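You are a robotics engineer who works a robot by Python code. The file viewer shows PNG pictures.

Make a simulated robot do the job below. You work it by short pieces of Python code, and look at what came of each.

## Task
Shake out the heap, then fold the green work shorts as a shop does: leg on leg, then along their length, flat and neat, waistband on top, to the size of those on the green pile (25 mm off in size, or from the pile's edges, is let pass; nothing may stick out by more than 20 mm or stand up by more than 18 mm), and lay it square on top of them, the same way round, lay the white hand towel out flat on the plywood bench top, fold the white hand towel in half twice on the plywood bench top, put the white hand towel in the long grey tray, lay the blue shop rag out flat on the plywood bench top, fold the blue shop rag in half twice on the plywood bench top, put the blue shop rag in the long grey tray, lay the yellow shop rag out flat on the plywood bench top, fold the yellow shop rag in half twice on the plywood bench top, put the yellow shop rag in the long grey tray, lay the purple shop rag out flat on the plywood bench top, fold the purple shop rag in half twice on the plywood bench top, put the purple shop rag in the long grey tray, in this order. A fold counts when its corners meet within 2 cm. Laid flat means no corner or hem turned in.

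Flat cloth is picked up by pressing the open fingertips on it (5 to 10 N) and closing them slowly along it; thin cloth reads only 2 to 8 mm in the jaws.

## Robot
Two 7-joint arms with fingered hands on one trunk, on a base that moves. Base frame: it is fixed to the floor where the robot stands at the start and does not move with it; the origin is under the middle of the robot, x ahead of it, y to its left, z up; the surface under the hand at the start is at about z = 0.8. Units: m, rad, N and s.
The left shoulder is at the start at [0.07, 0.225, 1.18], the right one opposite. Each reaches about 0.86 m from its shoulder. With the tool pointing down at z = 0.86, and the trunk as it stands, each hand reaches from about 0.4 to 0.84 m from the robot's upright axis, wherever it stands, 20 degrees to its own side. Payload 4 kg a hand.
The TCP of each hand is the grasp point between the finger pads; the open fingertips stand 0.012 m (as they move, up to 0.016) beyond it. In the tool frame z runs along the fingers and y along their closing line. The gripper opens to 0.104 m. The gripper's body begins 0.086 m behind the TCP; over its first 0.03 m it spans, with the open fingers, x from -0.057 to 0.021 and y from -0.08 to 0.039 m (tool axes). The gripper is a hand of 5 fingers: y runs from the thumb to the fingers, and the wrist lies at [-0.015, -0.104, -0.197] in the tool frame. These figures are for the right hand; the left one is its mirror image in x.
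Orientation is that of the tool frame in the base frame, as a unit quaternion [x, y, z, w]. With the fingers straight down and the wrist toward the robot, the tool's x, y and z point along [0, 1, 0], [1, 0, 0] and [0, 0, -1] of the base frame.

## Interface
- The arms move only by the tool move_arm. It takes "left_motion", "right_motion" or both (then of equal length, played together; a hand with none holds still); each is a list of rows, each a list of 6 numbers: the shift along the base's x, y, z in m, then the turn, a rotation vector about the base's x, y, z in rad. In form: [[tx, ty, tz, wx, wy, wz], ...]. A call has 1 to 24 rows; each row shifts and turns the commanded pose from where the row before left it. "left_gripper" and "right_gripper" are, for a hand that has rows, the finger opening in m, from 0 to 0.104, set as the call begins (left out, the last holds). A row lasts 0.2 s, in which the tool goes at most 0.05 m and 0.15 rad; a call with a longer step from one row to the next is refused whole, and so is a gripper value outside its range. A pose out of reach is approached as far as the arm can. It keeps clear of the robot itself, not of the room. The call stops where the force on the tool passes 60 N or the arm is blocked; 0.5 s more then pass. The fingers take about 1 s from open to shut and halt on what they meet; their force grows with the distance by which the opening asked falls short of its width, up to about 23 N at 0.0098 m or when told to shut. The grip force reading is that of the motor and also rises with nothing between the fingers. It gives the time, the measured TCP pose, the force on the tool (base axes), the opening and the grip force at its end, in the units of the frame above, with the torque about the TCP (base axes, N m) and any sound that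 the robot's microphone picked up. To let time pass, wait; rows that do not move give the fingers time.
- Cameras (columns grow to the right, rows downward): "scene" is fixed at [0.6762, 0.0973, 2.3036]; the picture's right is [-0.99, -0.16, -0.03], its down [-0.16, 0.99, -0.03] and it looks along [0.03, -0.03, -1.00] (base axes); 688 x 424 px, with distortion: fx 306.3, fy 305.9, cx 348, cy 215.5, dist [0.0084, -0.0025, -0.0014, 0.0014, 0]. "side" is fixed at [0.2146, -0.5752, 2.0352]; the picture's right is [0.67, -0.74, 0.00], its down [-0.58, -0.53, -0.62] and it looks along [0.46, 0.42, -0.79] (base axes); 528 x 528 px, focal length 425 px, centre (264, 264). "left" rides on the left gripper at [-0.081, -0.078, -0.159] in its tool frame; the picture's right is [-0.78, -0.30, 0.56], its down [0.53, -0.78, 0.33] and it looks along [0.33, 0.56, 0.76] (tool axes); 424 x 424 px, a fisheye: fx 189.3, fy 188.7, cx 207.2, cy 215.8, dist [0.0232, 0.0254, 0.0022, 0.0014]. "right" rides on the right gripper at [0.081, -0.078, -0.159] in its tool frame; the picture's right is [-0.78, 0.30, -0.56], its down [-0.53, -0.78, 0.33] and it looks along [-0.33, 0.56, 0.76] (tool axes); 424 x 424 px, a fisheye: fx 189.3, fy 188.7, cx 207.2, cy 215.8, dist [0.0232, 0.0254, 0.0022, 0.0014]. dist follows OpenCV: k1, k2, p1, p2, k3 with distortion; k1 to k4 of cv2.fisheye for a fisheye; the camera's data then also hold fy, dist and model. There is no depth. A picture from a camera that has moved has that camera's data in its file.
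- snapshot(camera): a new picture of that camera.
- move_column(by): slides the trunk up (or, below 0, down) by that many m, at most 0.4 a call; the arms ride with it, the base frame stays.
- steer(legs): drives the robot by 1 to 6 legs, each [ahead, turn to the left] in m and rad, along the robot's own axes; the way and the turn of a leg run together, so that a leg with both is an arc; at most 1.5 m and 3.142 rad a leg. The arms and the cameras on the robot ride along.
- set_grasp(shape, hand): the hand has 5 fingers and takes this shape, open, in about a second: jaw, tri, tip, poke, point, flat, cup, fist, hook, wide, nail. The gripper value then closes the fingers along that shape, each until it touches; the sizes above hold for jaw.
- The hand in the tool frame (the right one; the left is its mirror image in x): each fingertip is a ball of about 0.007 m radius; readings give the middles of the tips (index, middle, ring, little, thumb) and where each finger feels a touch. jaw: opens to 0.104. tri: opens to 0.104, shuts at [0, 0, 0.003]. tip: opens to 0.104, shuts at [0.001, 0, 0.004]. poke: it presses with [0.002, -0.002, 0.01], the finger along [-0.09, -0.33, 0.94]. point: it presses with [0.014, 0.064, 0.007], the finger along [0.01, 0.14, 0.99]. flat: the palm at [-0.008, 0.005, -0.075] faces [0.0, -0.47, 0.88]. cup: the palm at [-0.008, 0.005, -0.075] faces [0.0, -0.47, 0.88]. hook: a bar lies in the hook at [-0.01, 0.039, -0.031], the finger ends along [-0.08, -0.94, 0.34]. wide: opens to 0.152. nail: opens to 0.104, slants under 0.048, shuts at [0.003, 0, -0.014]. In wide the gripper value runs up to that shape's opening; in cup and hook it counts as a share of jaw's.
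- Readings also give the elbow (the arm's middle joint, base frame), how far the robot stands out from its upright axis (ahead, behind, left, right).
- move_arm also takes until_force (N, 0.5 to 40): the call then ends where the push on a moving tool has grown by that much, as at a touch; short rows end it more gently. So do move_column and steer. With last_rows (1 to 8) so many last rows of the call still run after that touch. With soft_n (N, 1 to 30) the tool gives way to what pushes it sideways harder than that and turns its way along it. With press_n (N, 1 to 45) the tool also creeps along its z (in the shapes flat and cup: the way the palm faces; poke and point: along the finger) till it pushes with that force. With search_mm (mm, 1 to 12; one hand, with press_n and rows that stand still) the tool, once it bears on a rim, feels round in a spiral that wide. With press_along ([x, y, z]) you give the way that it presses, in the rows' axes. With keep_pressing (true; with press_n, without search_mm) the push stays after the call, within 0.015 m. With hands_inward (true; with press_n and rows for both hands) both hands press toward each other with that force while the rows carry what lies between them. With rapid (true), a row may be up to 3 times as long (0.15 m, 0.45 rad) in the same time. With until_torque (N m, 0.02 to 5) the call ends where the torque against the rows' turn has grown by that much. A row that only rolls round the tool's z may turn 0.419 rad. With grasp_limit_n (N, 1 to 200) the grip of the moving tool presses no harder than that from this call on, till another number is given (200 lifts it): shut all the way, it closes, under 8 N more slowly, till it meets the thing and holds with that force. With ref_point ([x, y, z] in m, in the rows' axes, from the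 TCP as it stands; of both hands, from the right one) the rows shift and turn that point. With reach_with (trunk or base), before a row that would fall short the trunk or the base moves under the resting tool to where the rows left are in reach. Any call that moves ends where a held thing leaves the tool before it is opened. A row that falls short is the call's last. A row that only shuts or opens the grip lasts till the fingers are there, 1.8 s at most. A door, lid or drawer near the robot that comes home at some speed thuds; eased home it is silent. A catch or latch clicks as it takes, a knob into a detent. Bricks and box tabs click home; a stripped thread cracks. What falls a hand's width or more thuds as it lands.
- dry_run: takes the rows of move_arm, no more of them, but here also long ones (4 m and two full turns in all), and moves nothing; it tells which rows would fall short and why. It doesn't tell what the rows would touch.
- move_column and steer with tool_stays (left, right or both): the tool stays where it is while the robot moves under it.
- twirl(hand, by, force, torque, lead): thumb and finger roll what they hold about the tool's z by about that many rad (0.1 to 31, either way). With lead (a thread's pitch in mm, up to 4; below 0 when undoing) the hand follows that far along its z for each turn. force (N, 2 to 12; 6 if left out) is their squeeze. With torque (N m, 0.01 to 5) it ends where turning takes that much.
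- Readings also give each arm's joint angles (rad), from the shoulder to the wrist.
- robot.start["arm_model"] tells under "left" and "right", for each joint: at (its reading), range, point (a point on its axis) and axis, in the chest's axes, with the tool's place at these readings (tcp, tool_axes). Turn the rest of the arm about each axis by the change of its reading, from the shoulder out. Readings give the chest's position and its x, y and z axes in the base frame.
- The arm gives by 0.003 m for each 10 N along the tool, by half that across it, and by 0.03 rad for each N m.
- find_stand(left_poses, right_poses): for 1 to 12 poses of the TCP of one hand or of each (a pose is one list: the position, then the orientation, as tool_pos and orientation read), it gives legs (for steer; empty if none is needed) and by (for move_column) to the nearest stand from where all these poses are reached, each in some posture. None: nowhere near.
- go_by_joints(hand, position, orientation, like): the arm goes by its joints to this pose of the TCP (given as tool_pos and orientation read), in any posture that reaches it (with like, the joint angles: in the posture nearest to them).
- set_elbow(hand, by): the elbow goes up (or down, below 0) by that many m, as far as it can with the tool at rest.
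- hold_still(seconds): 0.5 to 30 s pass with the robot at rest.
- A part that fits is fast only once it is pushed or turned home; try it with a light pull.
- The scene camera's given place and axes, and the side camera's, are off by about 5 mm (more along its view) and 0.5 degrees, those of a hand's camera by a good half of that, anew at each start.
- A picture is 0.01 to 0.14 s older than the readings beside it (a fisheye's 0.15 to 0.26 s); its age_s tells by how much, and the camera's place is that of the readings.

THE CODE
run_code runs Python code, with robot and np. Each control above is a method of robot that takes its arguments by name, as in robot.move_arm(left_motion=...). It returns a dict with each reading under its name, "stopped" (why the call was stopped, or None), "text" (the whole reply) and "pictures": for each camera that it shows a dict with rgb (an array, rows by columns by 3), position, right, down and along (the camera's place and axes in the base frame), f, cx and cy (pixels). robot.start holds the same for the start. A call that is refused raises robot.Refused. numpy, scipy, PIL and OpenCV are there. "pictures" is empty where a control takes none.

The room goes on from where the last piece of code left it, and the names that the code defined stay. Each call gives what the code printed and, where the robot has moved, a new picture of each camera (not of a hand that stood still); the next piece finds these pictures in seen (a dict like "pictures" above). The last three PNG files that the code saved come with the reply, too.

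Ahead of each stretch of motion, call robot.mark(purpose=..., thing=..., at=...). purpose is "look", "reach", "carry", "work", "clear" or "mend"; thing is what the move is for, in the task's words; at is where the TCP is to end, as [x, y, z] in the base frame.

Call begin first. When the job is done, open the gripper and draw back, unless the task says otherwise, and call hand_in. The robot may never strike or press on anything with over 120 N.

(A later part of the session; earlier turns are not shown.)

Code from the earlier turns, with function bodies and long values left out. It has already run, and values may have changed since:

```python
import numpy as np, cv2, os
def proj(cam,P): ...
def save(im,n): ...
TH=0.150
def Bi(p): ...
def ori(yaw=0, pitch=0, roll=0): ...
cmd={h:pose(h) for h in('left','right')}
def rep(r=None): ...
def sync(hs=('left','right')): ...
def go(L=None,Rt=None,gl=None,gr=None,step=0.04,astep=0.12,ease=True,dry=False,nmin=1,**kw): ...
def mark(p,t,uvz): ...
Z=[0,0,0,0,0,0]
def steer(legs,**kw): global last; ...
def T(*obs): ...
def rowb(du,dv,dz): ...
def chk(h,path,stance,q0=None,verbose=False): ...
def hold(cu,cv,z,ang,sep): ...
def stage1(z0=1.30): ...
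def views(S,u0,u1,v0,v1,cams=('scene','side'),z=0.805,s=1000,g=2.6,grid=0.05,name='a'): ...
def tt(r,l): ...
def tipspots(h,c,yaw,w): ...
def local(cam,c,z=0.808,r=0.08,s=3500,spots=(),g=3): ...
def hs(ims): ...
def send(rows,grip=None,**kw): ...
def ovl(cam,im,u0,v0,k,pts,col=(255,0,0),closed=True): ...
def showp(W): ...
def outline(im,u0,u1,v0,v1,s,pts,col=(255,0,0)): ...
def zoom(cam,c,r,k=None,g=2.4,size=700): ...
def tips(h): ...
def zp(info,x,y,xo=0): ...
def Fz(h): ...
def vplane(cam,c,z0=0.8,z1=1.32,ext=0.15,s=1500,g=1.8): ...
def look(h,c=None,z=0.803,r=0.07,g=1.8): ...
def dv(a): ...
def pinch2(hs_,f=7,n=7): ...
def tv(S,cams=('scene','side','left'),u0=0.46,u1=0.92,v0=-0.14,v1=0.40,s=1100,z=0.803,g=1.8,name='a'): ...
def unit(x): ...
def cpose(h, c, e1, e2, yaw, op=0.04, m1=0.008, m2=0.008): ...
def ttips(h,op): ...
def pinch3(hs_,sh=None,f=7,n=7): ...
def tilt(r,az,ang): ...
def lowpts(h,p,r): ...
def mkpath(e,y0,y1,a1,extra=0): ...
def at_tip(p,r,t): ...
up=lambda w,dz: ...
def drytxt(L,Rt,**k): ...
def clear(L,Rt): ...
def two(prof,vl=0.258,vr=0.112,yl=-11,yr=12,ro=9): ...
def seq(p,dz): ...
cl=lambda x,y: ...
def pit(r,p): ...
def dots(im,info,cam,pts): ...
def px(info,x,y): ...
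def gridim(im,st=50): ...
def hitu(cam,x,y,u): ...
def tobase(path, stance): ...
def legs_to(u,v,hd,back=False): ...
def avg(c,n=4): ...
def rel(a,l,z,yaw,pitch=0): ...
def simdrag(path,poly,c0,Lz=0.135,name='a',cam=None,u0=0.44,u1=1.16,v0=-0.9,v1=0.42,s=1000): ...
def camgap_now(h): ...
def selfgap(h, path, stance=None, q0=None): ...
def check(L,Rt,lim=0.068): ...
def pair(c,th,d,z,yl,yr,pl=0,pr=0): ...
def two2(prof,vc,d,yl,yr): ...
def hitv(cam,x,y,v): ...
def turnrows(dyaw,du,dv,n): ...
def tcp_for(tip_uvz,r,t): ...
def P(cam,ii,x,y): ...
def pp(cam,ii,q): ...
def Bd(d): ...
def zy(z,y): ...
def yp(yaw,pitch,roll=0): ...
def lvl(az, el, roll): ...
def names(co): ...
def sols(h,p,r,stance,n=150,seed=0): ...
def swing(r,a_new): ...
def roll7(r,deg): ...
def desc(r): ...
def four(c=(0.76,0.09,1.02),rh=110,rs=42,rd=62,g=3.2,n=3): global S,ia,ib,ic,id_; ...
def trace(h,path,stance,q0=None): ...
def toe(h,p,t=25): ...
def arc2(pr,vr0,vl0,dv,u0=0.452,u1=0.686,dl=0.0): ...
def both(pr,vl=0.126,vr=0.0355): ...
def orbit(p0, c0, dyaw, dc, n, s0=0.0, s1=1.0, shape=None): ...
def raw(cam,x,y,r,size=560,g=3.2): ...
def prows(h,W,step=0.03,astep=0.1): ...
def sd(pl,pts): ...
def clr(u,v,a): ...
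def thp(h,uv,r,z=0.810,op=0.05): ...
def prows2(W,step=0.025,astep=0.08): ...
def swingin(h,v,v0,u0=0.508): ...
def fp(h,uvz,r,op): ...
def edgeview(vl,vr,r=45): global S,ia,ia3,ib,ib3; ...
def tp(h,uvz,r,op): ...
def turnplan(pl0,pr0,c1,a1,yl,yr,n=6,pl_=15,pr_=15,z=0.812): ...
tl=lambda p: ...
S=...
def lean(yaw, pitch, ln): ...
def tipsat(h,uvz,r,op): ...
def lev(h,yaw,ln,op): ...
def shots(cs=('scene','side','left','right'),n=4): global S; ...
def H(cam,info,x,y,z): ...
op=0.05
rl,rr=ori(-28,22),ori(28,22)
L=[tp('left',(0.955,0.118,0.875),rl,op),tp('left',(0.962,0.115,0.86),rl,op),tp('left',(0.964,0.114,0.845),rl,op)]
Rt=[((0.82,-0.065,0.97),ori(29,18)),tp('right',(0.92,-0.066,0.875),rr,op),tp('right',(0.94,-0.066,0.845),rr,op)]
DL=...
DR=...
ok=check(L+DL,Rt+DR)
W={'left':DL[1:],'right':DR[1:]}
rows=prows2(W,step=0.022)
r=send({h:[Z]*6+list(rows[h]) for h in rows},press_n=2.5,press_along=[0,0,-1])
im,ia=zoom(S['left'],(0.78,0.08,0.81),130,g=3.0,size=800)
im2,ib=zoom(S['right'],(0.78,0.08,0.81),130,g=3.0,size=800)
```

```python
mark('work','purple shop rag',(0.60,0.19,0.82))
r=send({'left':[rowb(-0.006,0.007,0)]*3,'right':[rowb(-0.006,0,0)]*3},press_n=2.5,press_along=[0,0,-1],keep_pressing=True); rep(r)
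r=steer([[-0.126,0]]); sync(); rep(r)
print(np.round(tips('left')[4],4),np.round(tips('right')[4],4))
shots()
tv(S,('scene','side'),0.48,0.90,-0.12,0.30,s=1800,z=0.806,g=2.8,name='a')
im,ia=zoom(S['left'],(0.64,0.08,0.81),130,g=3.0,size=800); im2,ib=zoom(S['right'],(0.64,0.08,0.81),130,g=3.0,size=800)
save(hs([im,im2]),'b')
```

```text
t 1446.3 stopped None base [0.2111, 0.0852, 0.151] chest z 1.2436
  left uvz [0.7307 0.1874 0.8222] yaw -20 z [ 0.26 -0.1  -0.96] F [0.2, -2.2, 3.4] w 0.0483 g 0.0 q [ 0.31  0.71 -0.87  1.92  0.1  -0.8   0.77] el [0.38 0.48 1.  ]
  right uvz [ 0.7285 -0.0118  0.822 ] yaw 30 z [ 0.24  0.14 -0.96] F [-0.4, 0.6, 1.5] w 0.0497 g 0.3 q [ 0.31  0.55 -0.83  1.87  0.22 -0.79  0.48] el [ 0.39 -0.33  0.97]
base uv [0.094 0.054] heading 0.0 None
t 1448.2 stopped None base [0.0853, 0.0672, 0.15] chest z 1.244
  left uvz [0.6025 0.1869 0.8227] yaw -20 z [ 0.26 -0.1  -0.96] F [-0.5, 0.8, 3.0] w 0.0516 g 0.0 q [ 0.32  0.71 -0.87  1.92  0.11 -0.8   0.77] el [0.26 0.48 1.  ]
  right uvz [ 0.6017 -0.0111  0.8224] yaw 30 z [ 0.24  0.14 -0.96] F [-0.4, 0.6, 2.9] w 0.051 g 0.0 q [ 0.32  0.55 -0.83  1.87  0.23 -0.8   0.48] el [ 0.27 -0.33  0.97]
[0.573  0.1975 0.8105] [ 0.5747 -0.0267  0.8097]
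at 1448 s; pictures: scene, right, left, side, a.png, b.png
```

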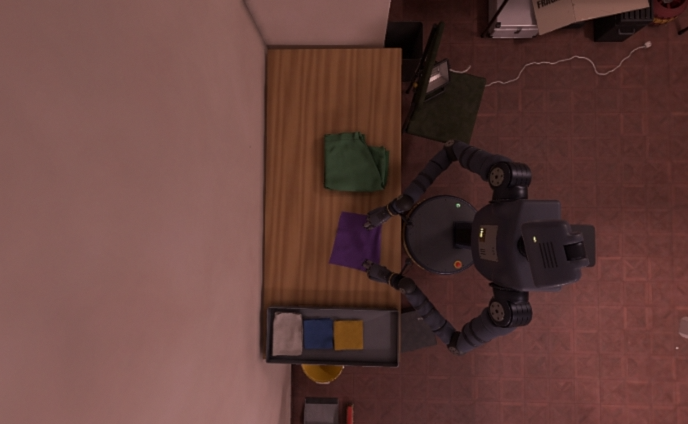

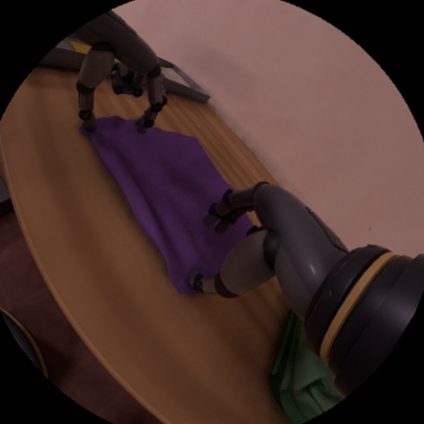

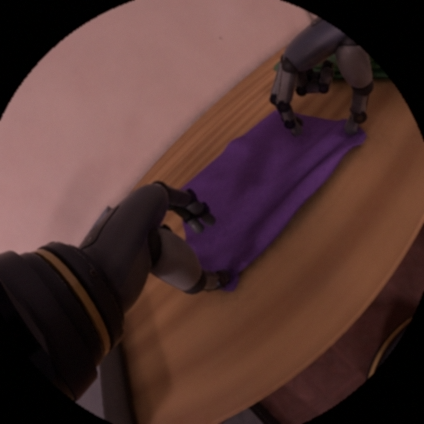

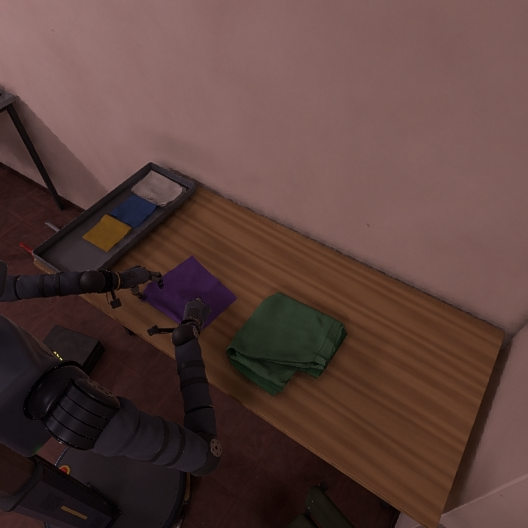

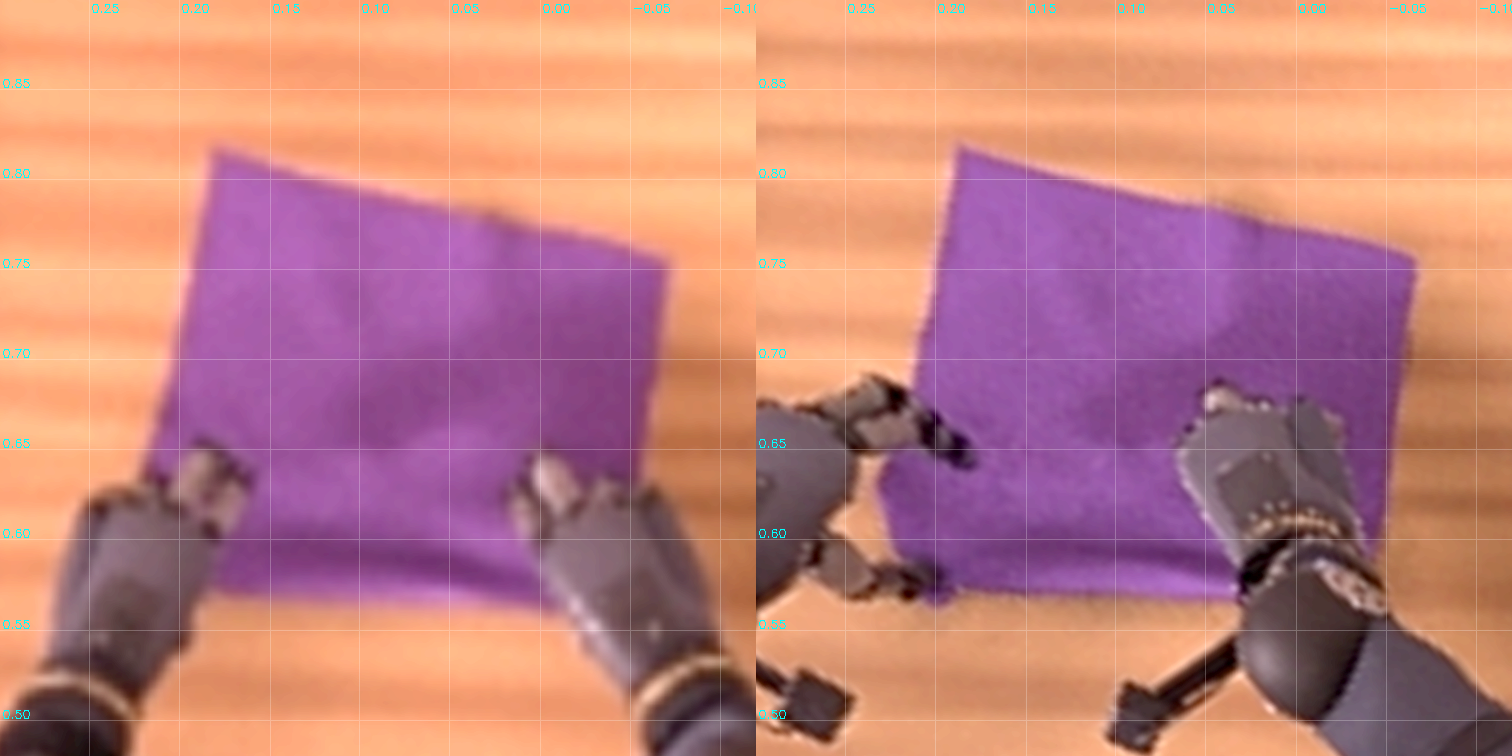

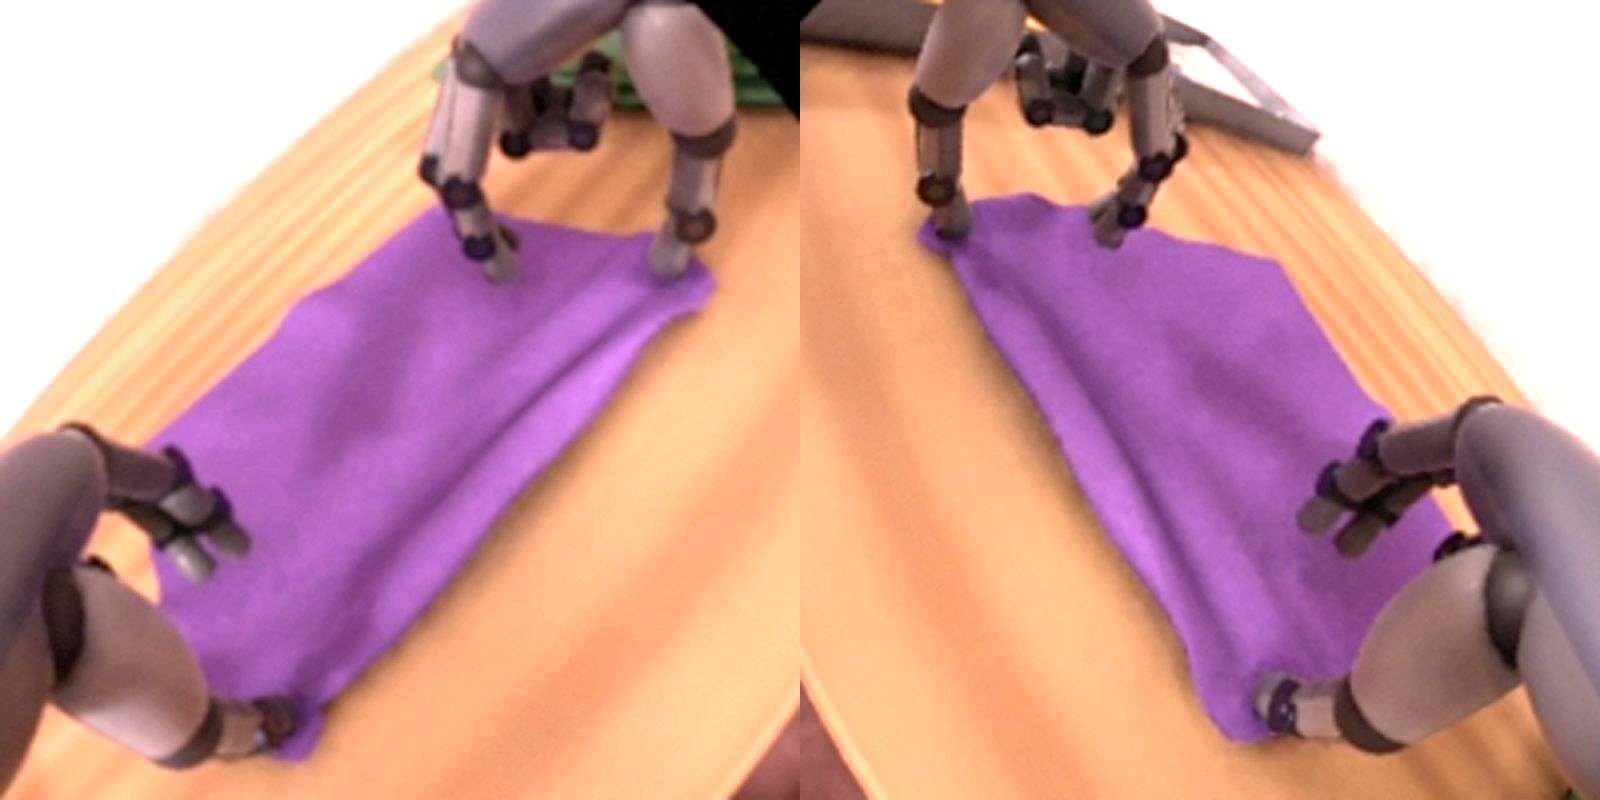

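```python
mark('work','purple shop rag',(0.506,0.185,0.822))
rows={'left':[rowb(-0.010,-0.0005,0)]+[rowb(-0.019,-0.0008,0)]*4+[rowb(-0.010,0,0)],'right':[rowb(-0.010,0.0005,0)]+[rowb(-0.0195,0.0008,0)]*4+[rowb(-0.010,0,0)]}
d=robot.dry_run(left_motion=[list(map(float,x)) for x in rows['left']],right_motion=[list(map(float,x)) for x in rows['right']]); print(d['text'][:100])
if 'every row' in d['text']:
    r=send(rows,press_n=2.5,press_along=[0,0,-1]); rep(r)
    print(np.round(tips('left')[4],4),np.round(tips('right')[4],4))
```

```text
every row is in reach
left fingertips at the last pose, as now bent (base frame): [[0.504, 0.242, 0.
t 1450.0 stopped None base [0.0854, 0.0672, 0.15] chest z 1.244
  left uvz [0.5084 0.1839 0.8216] yaw -20 z [ 0.26 -0.1  -0.96] F [1.3, 0.4, 4.8] w 0.0487 g 0.0 q [ 0.04  0.78 -0.82  2.17 -0.13 -0.86  0.88] el [0.18 0.5  1.  ]
  right uvz [ 0.5032 -0.0074  0.8218] yaw 30 z [ 0.24  0.14 -0.96] F [1.4, 1.0, 4.0] w 0.0493 g 0.0 q [ 0.04  0.6  -0.81  2.13 -0.   -0.86  0.56] el [ 0.19 -0.34  0.97]
[0.4808 0.1937 0.8101] [ 0.4782 -0.0222  0.8102]
at 1450 s; pictures: scene, right, left, side
```

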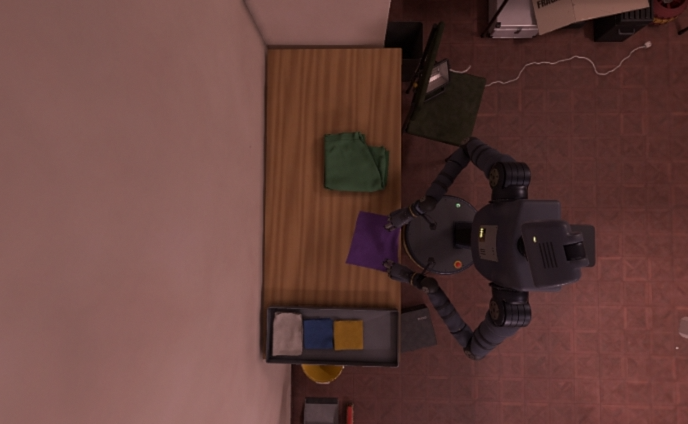

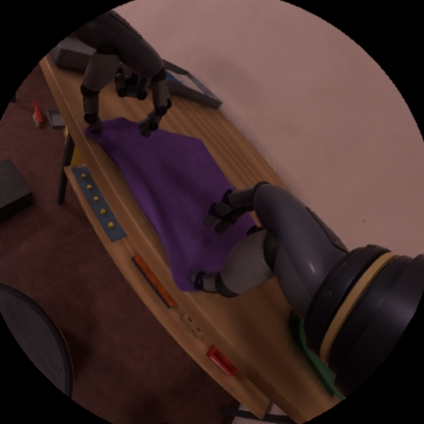

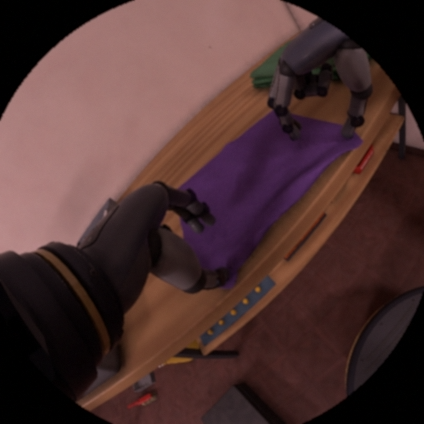

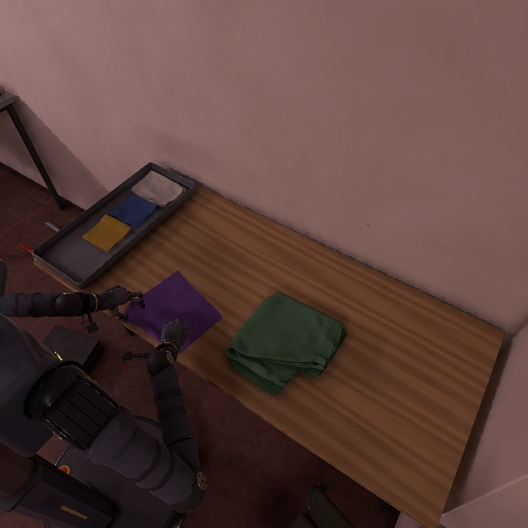

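```python
shots()
tv(S,('scene','left','right'),0.42,0.76,-0.10,0.26,s=1700,z=0.806,g=2.8,name='a')
im,ia=zoom(S['left'],(0.5,0.08,0.81),110,g=3.0,size=800); im2,ib=zoom(S['right'],(0.5,0.08,0.81),110,g=3.0,size=800)
save(hs([im,im2]),'b')
```

```text
at 1450 s; pictures: a.png, b.png
```

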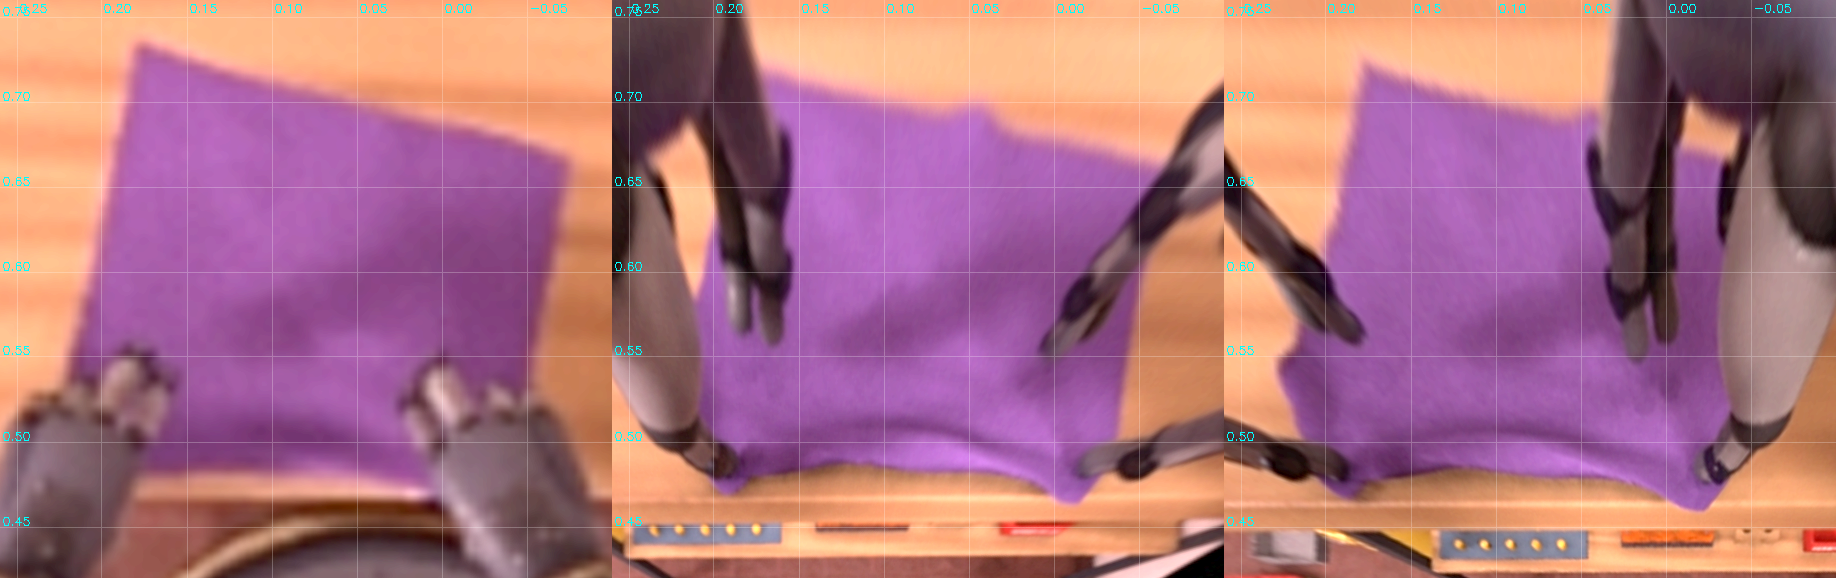

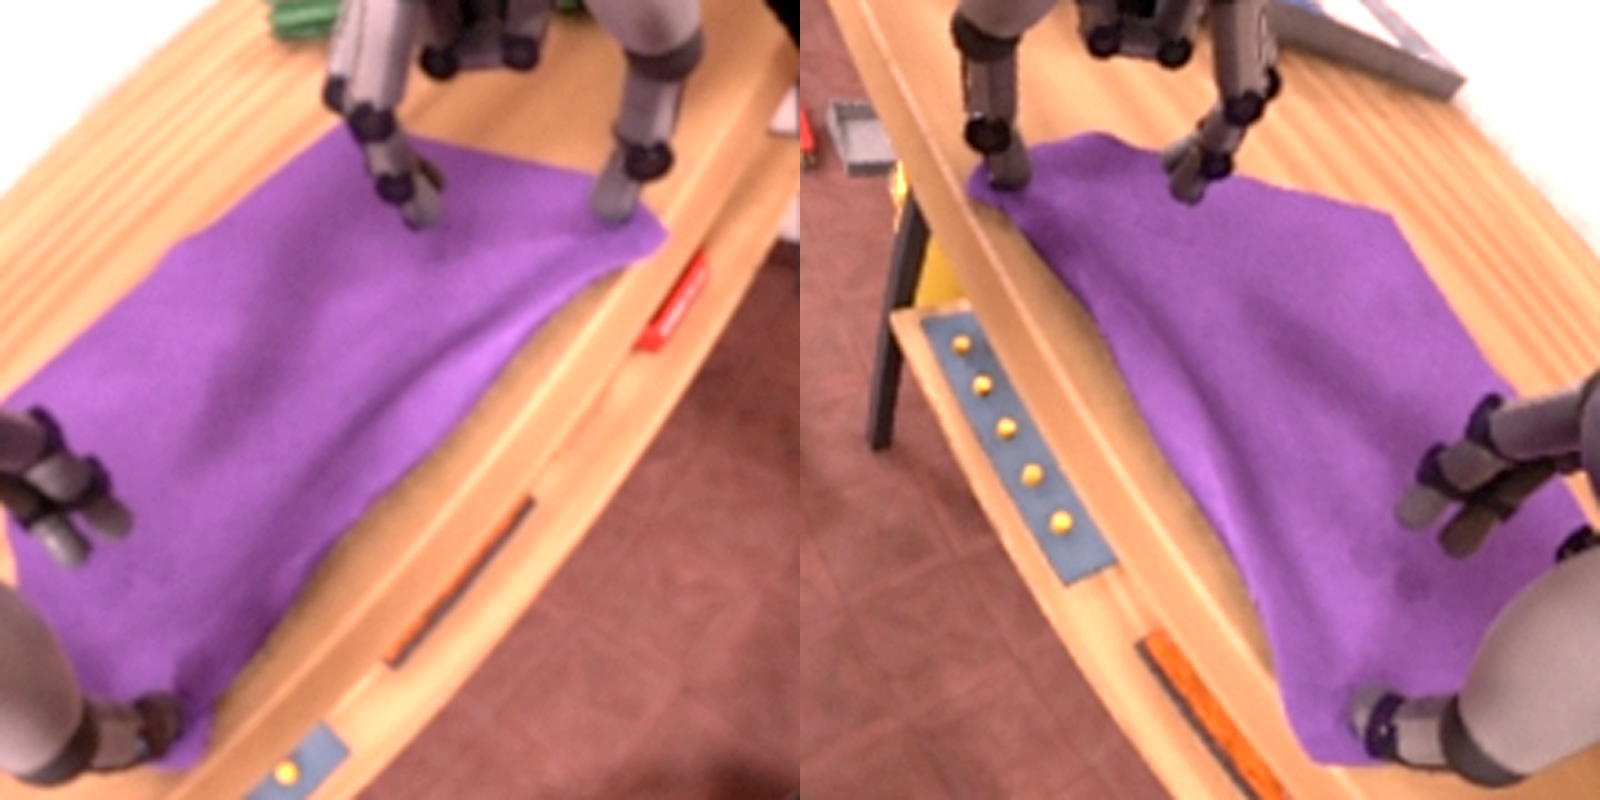

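```python
rl,rr=ori(-24,16),ori(28,16)
tl0,tr0=tips('left')[4],tips('right')[4]
L=[tp('left',(tl0[0],tl0[1],0.832),ori(-20,16),op),tp('left',(0.52,0.18,0.843),rl,op),tp('left',(0.558,0.168,0.832),rl,op),tp('left',(0.558,0.168,0.812),rl,op)]
Rt=[tp('right',(tr0[0],tr0[1],0.832),ori(30,16),op),tp('right',(0.52,-0.012,0.843),rr,op),tp('right',(0.556,-0.004,0.832),rr,op),tp('right',(0.556,-0.004,0.812),rr,op)]
if check(L,Rt):
    mark('work','purple shop rag',(0.506,0.16,0.822))
    r=go(L,Rt,step=0.022)
    rows=[Z]*5+[rowb(-0.007,0,0)]+[rowb(-0.013,0,0)]*5+[rowb(-0.007,0,0)]
    r=send({'left':rows,'right':rows},press_n=2.5,press_along=[0,0,-1]); rep(r)
    print(np.round(tips('left')[4],4),np.round(tips('right')[4],4))
    shots()
    im,ia=zoom(S['left'],(0.47,0.08,0.79),130,g=3.0,size=800); im2,ib=zoom(S['right'],(0.47,0.08,0.79),130,g=3.0,size=800)
    save(hs([im,im2]),'b')
    tv(S,('scene','side'),0.40,0.72,-0.10,0.26,s=1700,z=0.806,g=2.8,name='a')
```

```text
every row is in reach | left cam/forearm [0.107, 0.107, 0.107, 0.107] | right cam/forearm [0.107, 0.107, 0.107, 0.107] | hands 0.063
t 1454.8 stopped None base [0.0854, 0.0672, 0.15] chest z 1.2439
  left uvz [0.5045 0.1564 0.8214] yaw -24 z [ 0.25 -0.11 -0.96] F [1.3, -0.9, 4.1] w 0.0505 g 0.0 q [ 0.05  0.72 -0.84  2.16 -0.09 -0.87  0.78] el [0.19 0.49 0.99]
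  right uvz [0.5028 0.0109 0.8213] yaw 28 z [ 0.24  0.13 -0.96] F [0.9, -0.8, 2.9] w 0.05 g 0.0 q [ 0.02  0.51 -0.8   2.12 -0.07 -0.92  0.56] el [ 0.19 -0.32  0.95]
[0.476  0.1684 0.8095] [ 0.4768 -0.0034  0.8095]
at 1456 s; pictures: scene, right, left, side, b.png, a.png
```

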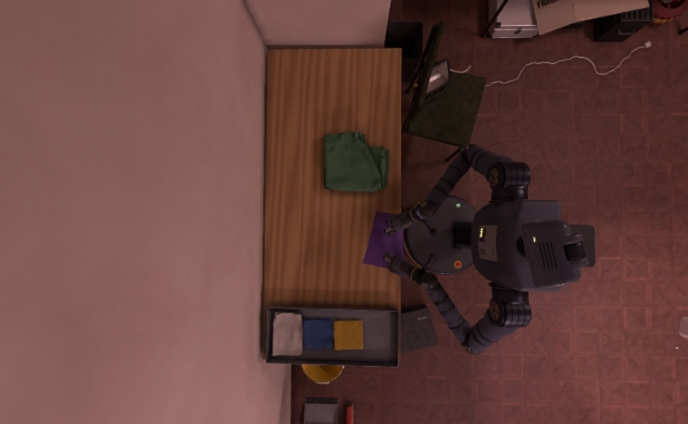

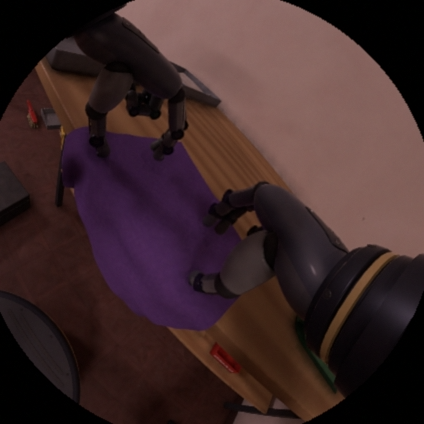

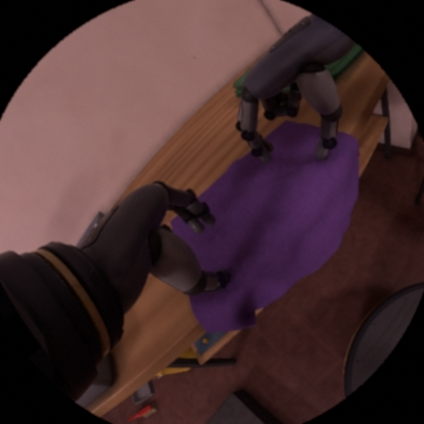

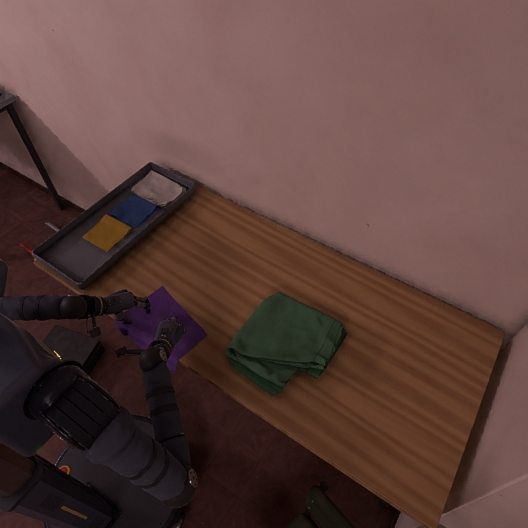

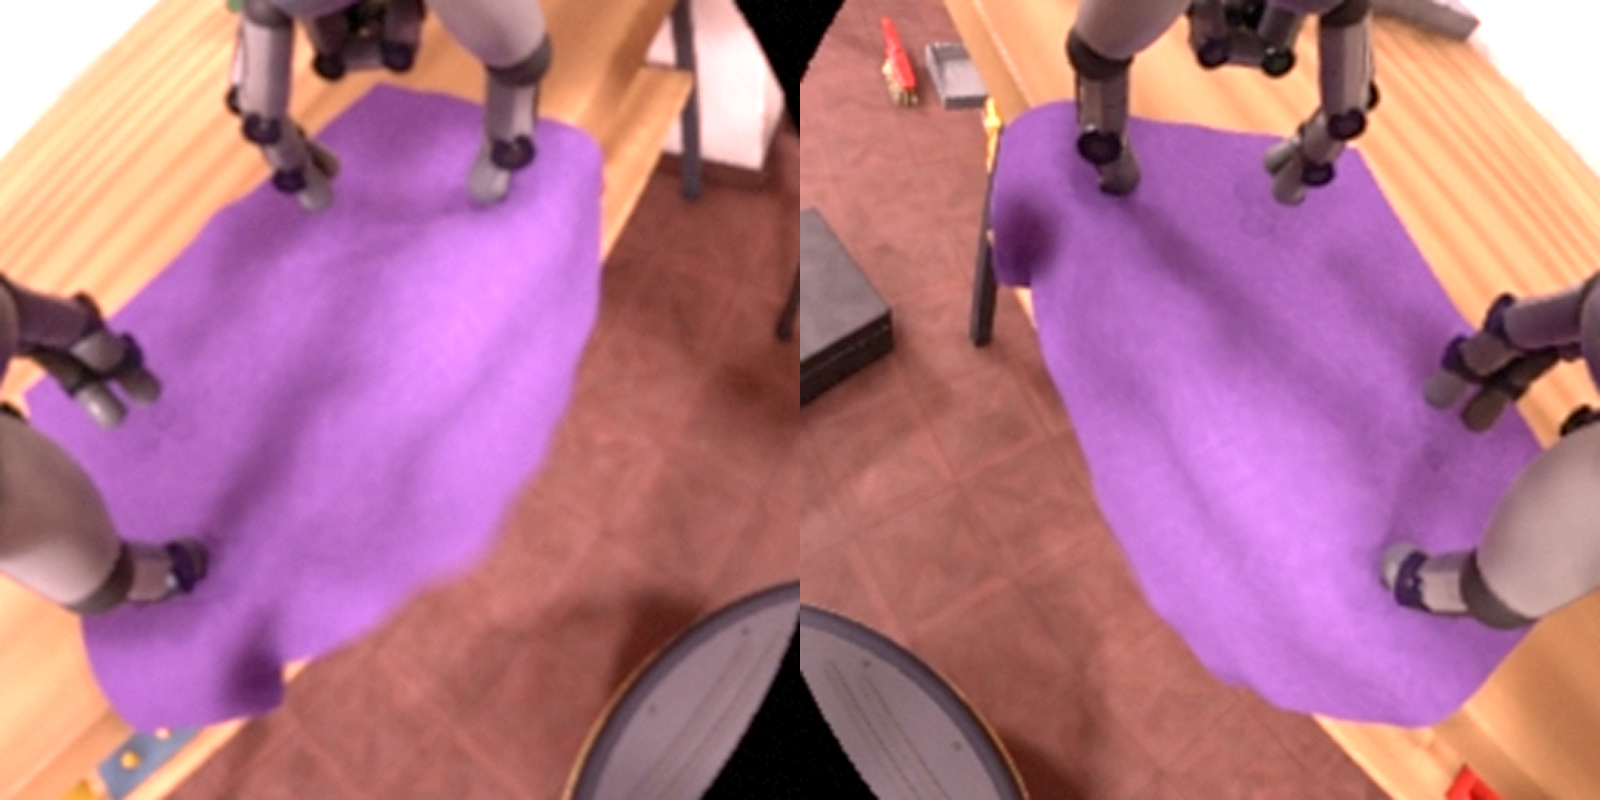

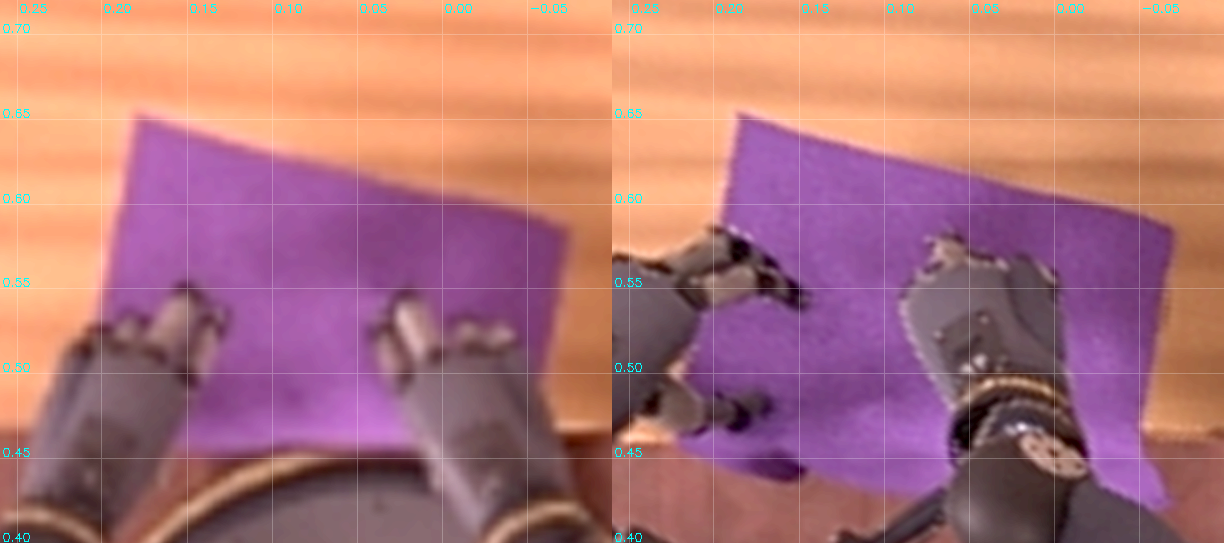

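```python
shots()
im,ia=zoom(S['left'],(0.455,0.17,0.74),60,g=3.2,size=600); im2,ib=zoom(S['right'],(0.455,0.17,0.74),45,g=3.2,size=600); im3,ic=zoom(S['side'],(0.455,0.08,0.74),50,g=3.2,size=600)
save(hs([im,im2,im3]),'b')
def front(cam,u=0.456,v0=-0.10,v1=0.28,z0=0.62,z1=0.82,s=2000,g=3.0):
    import cv2
    vv,zz=np.meshgrid(np.linspace(v1,v0,int((v1-v0)*s)),np.linspace(z1,z0,int((z1-z0)*s)))
    Pb=np.stack([u*np.cos(TH)-vv*np.sin(TH),u*np.sin(TH)+vv*np.cos(TH),zz],-1).reshape(-1,3)
    uv=proj(cam,Pb).reshape(vv.shape+(2,)).astype(np.float32)
    im=cv2.remap(cam['rgb'],uv[...,0],uv[...,1],cv2.INTER_CUBIC)
    im=np.clip(im.astype(np.float32)*g,0,255).astype(np.uint8)
    for v in np.arange(-0.1,0.3,0.05):
        x=int((v1-v)*s); cv2.line(im,(x,0),(x,12),(0,255,255),1); cv2.putText(im,'%.2f'%v,(x+2,22),0,0.4,(0,255,255))
    for z in np.arange(0.6,0.85,0.05):
        y=int((z1-z)*s); cv2.line(im,(0,y),(im.shape[1],y),(0,255,255),1); cv2.putText(im,'%.2f'%z,(2,y-2),0,0.4,(0,255,255))
    return im
from PIL import Image
Image.fromarray(np.vstack([np.hstack([front(S['left']),front(S['right'])]),np.hstack([front(S['side']),front(S['side'],u=0.45)])])).save('a.png')
```

```text
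at 1456 s; pictures: b.png, a.png
```

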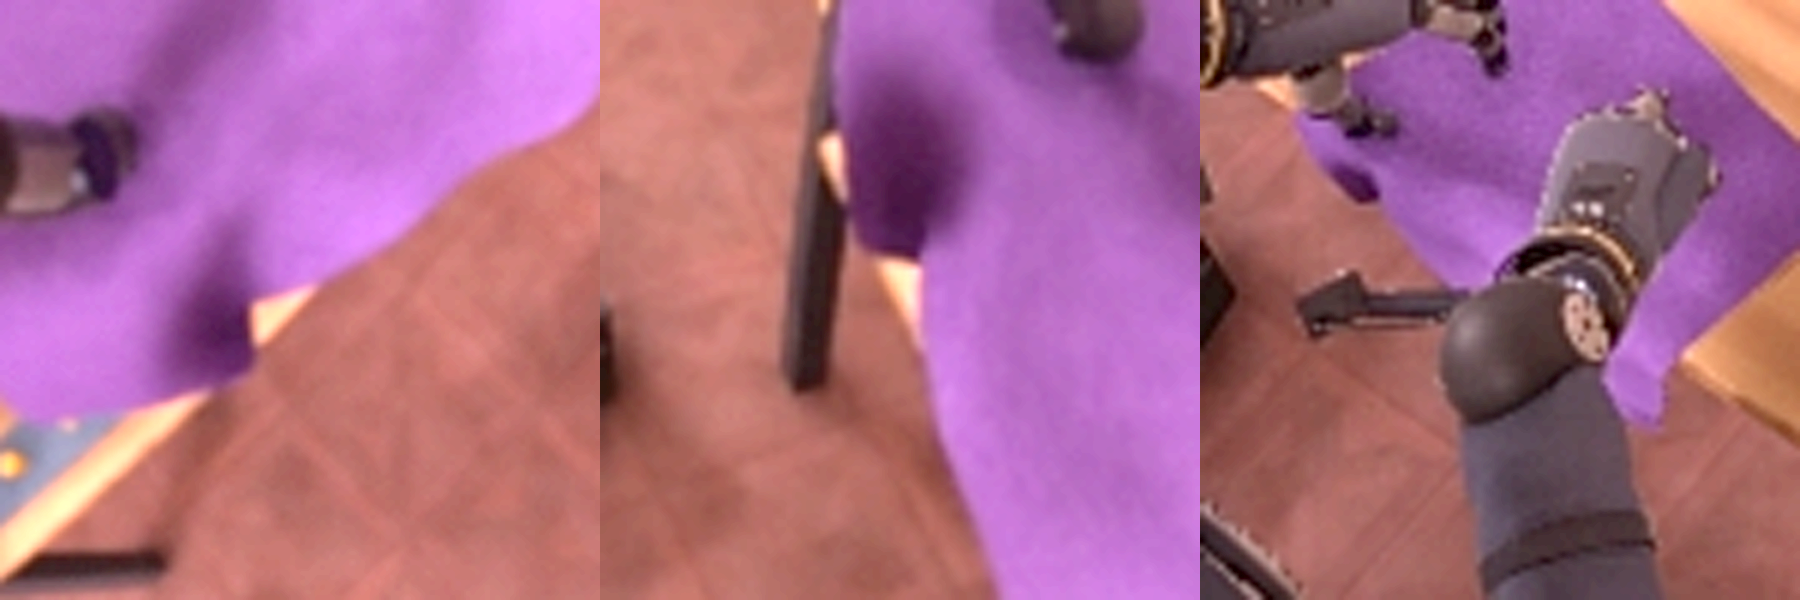

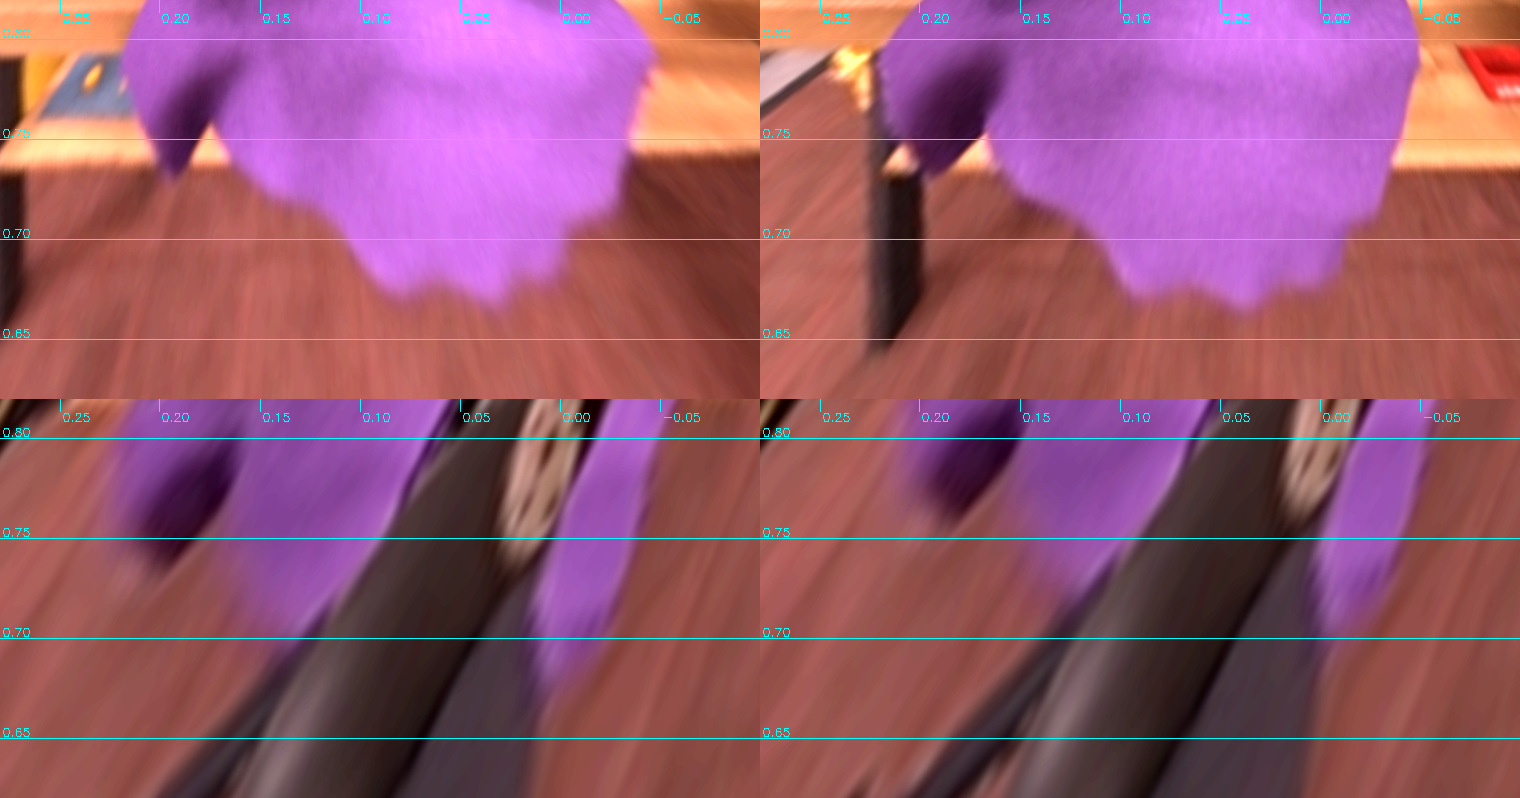

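```python
mark('work','purple shop rag',(0.59,-0.03,0.822))
tl0,tr0=tips('left')[4],tips('right')[4]
rr=ori(20,16); rl=ori(-32,16)
Rt=[tp('right',(tr0[0],tr0[1],0.83),ori(28,16),op),tp('right',(0.52,-0.022,0.842),ori(24,16),op),tp('right',(0.563,-0.04,0.83),rr,op),tp('right',(0.563,-0.04,0.8095),rr,op)]
hold=(tuple(Bi(cmd['left'][0])),cmd['left'][1])
ok=check([hold]*4,Rt)
L=[tp('left',(tl0[0],tl0[1],0.83),ori(-24,16),op),tp('left',(0.55,0.166,0.848),ori(-28,16),op),tp('left',(0.619,0.158,0.83),rl,op),tp('left',(0.619,0.158,0.811),rl,op)]
if ok:
    r=go(None,Rt,step=0.025)
    r=send({'right':[Z]*3},press_n=2.5,press_along=[0,0,-1]); rep(r)
    hold=(tuple(Bi(cmd['right'][0])),cmd['right'][1])
    print(np.round(tips('right')[4],4), check(L,[hold]*4))
```

```text
every row is in reach | left cam/forearm [0.107, 0.107, 0.107, 0.107] | right cam/forearm [0.107, 0.107, 0.107, 0.107] | hands 0.063
t 1459.0 stopped None base [0.0854, 0.0672, 0.15] chest z 1.2439
  left uvz [0.5047 0.1567 0.8216] yaw -24 z [ 0.25 -0.11 -0.96] F [-1.0, 0.7, 2.5] w 0.0504 g 0.1 q [ 0.05  0.72 -0.84  2.16 -0.09 -0.87  0.78] el [0.19 0.49 0.98]
  right uvz [ 0.5922 -0.03    0.8225] yaw 20 z [ 0.26  0.09 -0.96] F [0.3, -0.2, 1.9] w 0.0507 g 0.0 q [ 0.16  0.47 -0.7   1.94  0.03 -0.9   0.55] el [ 0.23 -0.3   0.95]
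every row is in reach | left cam/forearm [0.107, 0.107, 0.107, 0.107] | right cam/forearm [0.107, 0.107, 0.107, 0.107] | hands 0.093
[ 0.5636 -0.0408  0.8105] True
at 1459 s; pictures: scene, right, side
```

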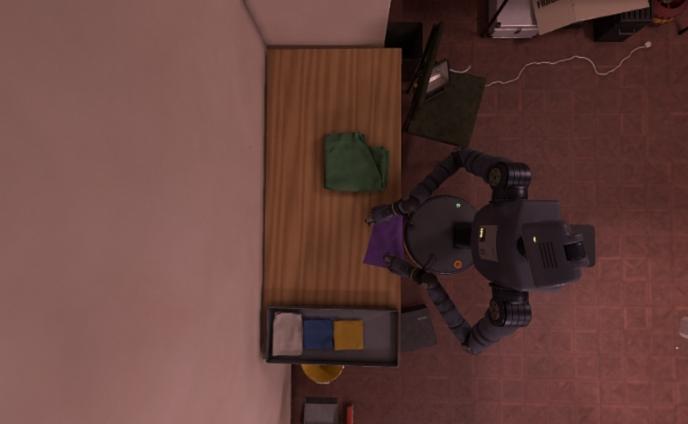

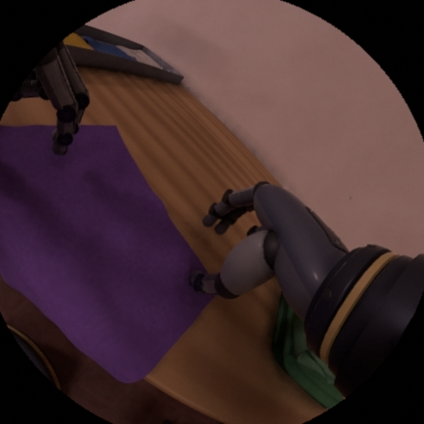

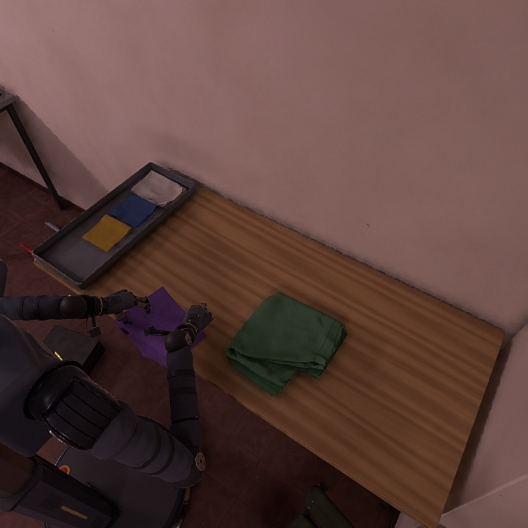

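```python
mark('work','purple shop rag',(0.75,0.16,0.822))
r=go(L,None,step=0.025)
DL=[tp('left',(0.632,0.163,0.81),ori(-24,16),op),tp('left',(0.66,0.167,0.81),ori(-19,16),op),tp('left',(0.722,0.168,0.81),ori(-17,16),op)]
DR=[tp('right',(0.608,-0.043,0.81),ori(28,16),op),tp('right',(0.655,-0.042,0.81),ori(33,16),op),tp('right',(0.722,-0.041,0.81),ori(35,16),op)]
if check(DL,DR):
    rows=prows2({'left':DL,'right':DR},step=0.016)
    print(len(rows['left']))
    r=send({h:[Z]*4+list(rows[h]) for h in rows},press_n=2.5,press_along=[0,0,-1]); rep(r)
    print(np.round(tips('left')[4],4),np.round(tips('right')[4],4))
    shots()
    tv(S,('scene','side'),0.42,0.80,-0.12,0.26,s=1900,z=0.803,g=2.8,name='a')
    im,ia=zoom(S['left'],(0.56,0.07,0.80),130,g=3.0,size=800); im2,ib=zoom(S['right'],(0.56,0.07,0.80),130,g=3.0,size=800)
    save(hs([im,im2]),'b')
```

```text
every row is in reach | left cam/forearm [0.107, 0.107, 0.107] | right cam/forearm [0.107, 0.107, 0.107] | hands 0.098
11
t 1464.6 stopped None base [0.0854, 0.0672, 0.15] chest z 1.2439
  left uvz [0.7513 0.1605 0.8222] yaw -17 z [ 0.26 -0.08 -0.96] F [-0.4, -0.4, 3.3] w 0.0502 g 0.1 q [ 0.62  0.4  -0.84  1.38  0.28 -0.73  0.52] el [0.35 0.39 1.  ]
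  right uvz [ 0.744  -0.0229  0.821 ] yaw 35 z [ 0.22  0.15 -0.96] F [0.2, 0.2, 1.1] w 0.0508 g 0.0 q [ 0.69  0.42 -0.91  1.29  0.75 -0.6   0.03] el [ 0.37 -0.29  1.02]
[0.722  0.1702 0.8089] [ 0.719  -0.0407  0.8092]
at 1465 s; pictures: scene, right, left, side, a.png, b.png
```

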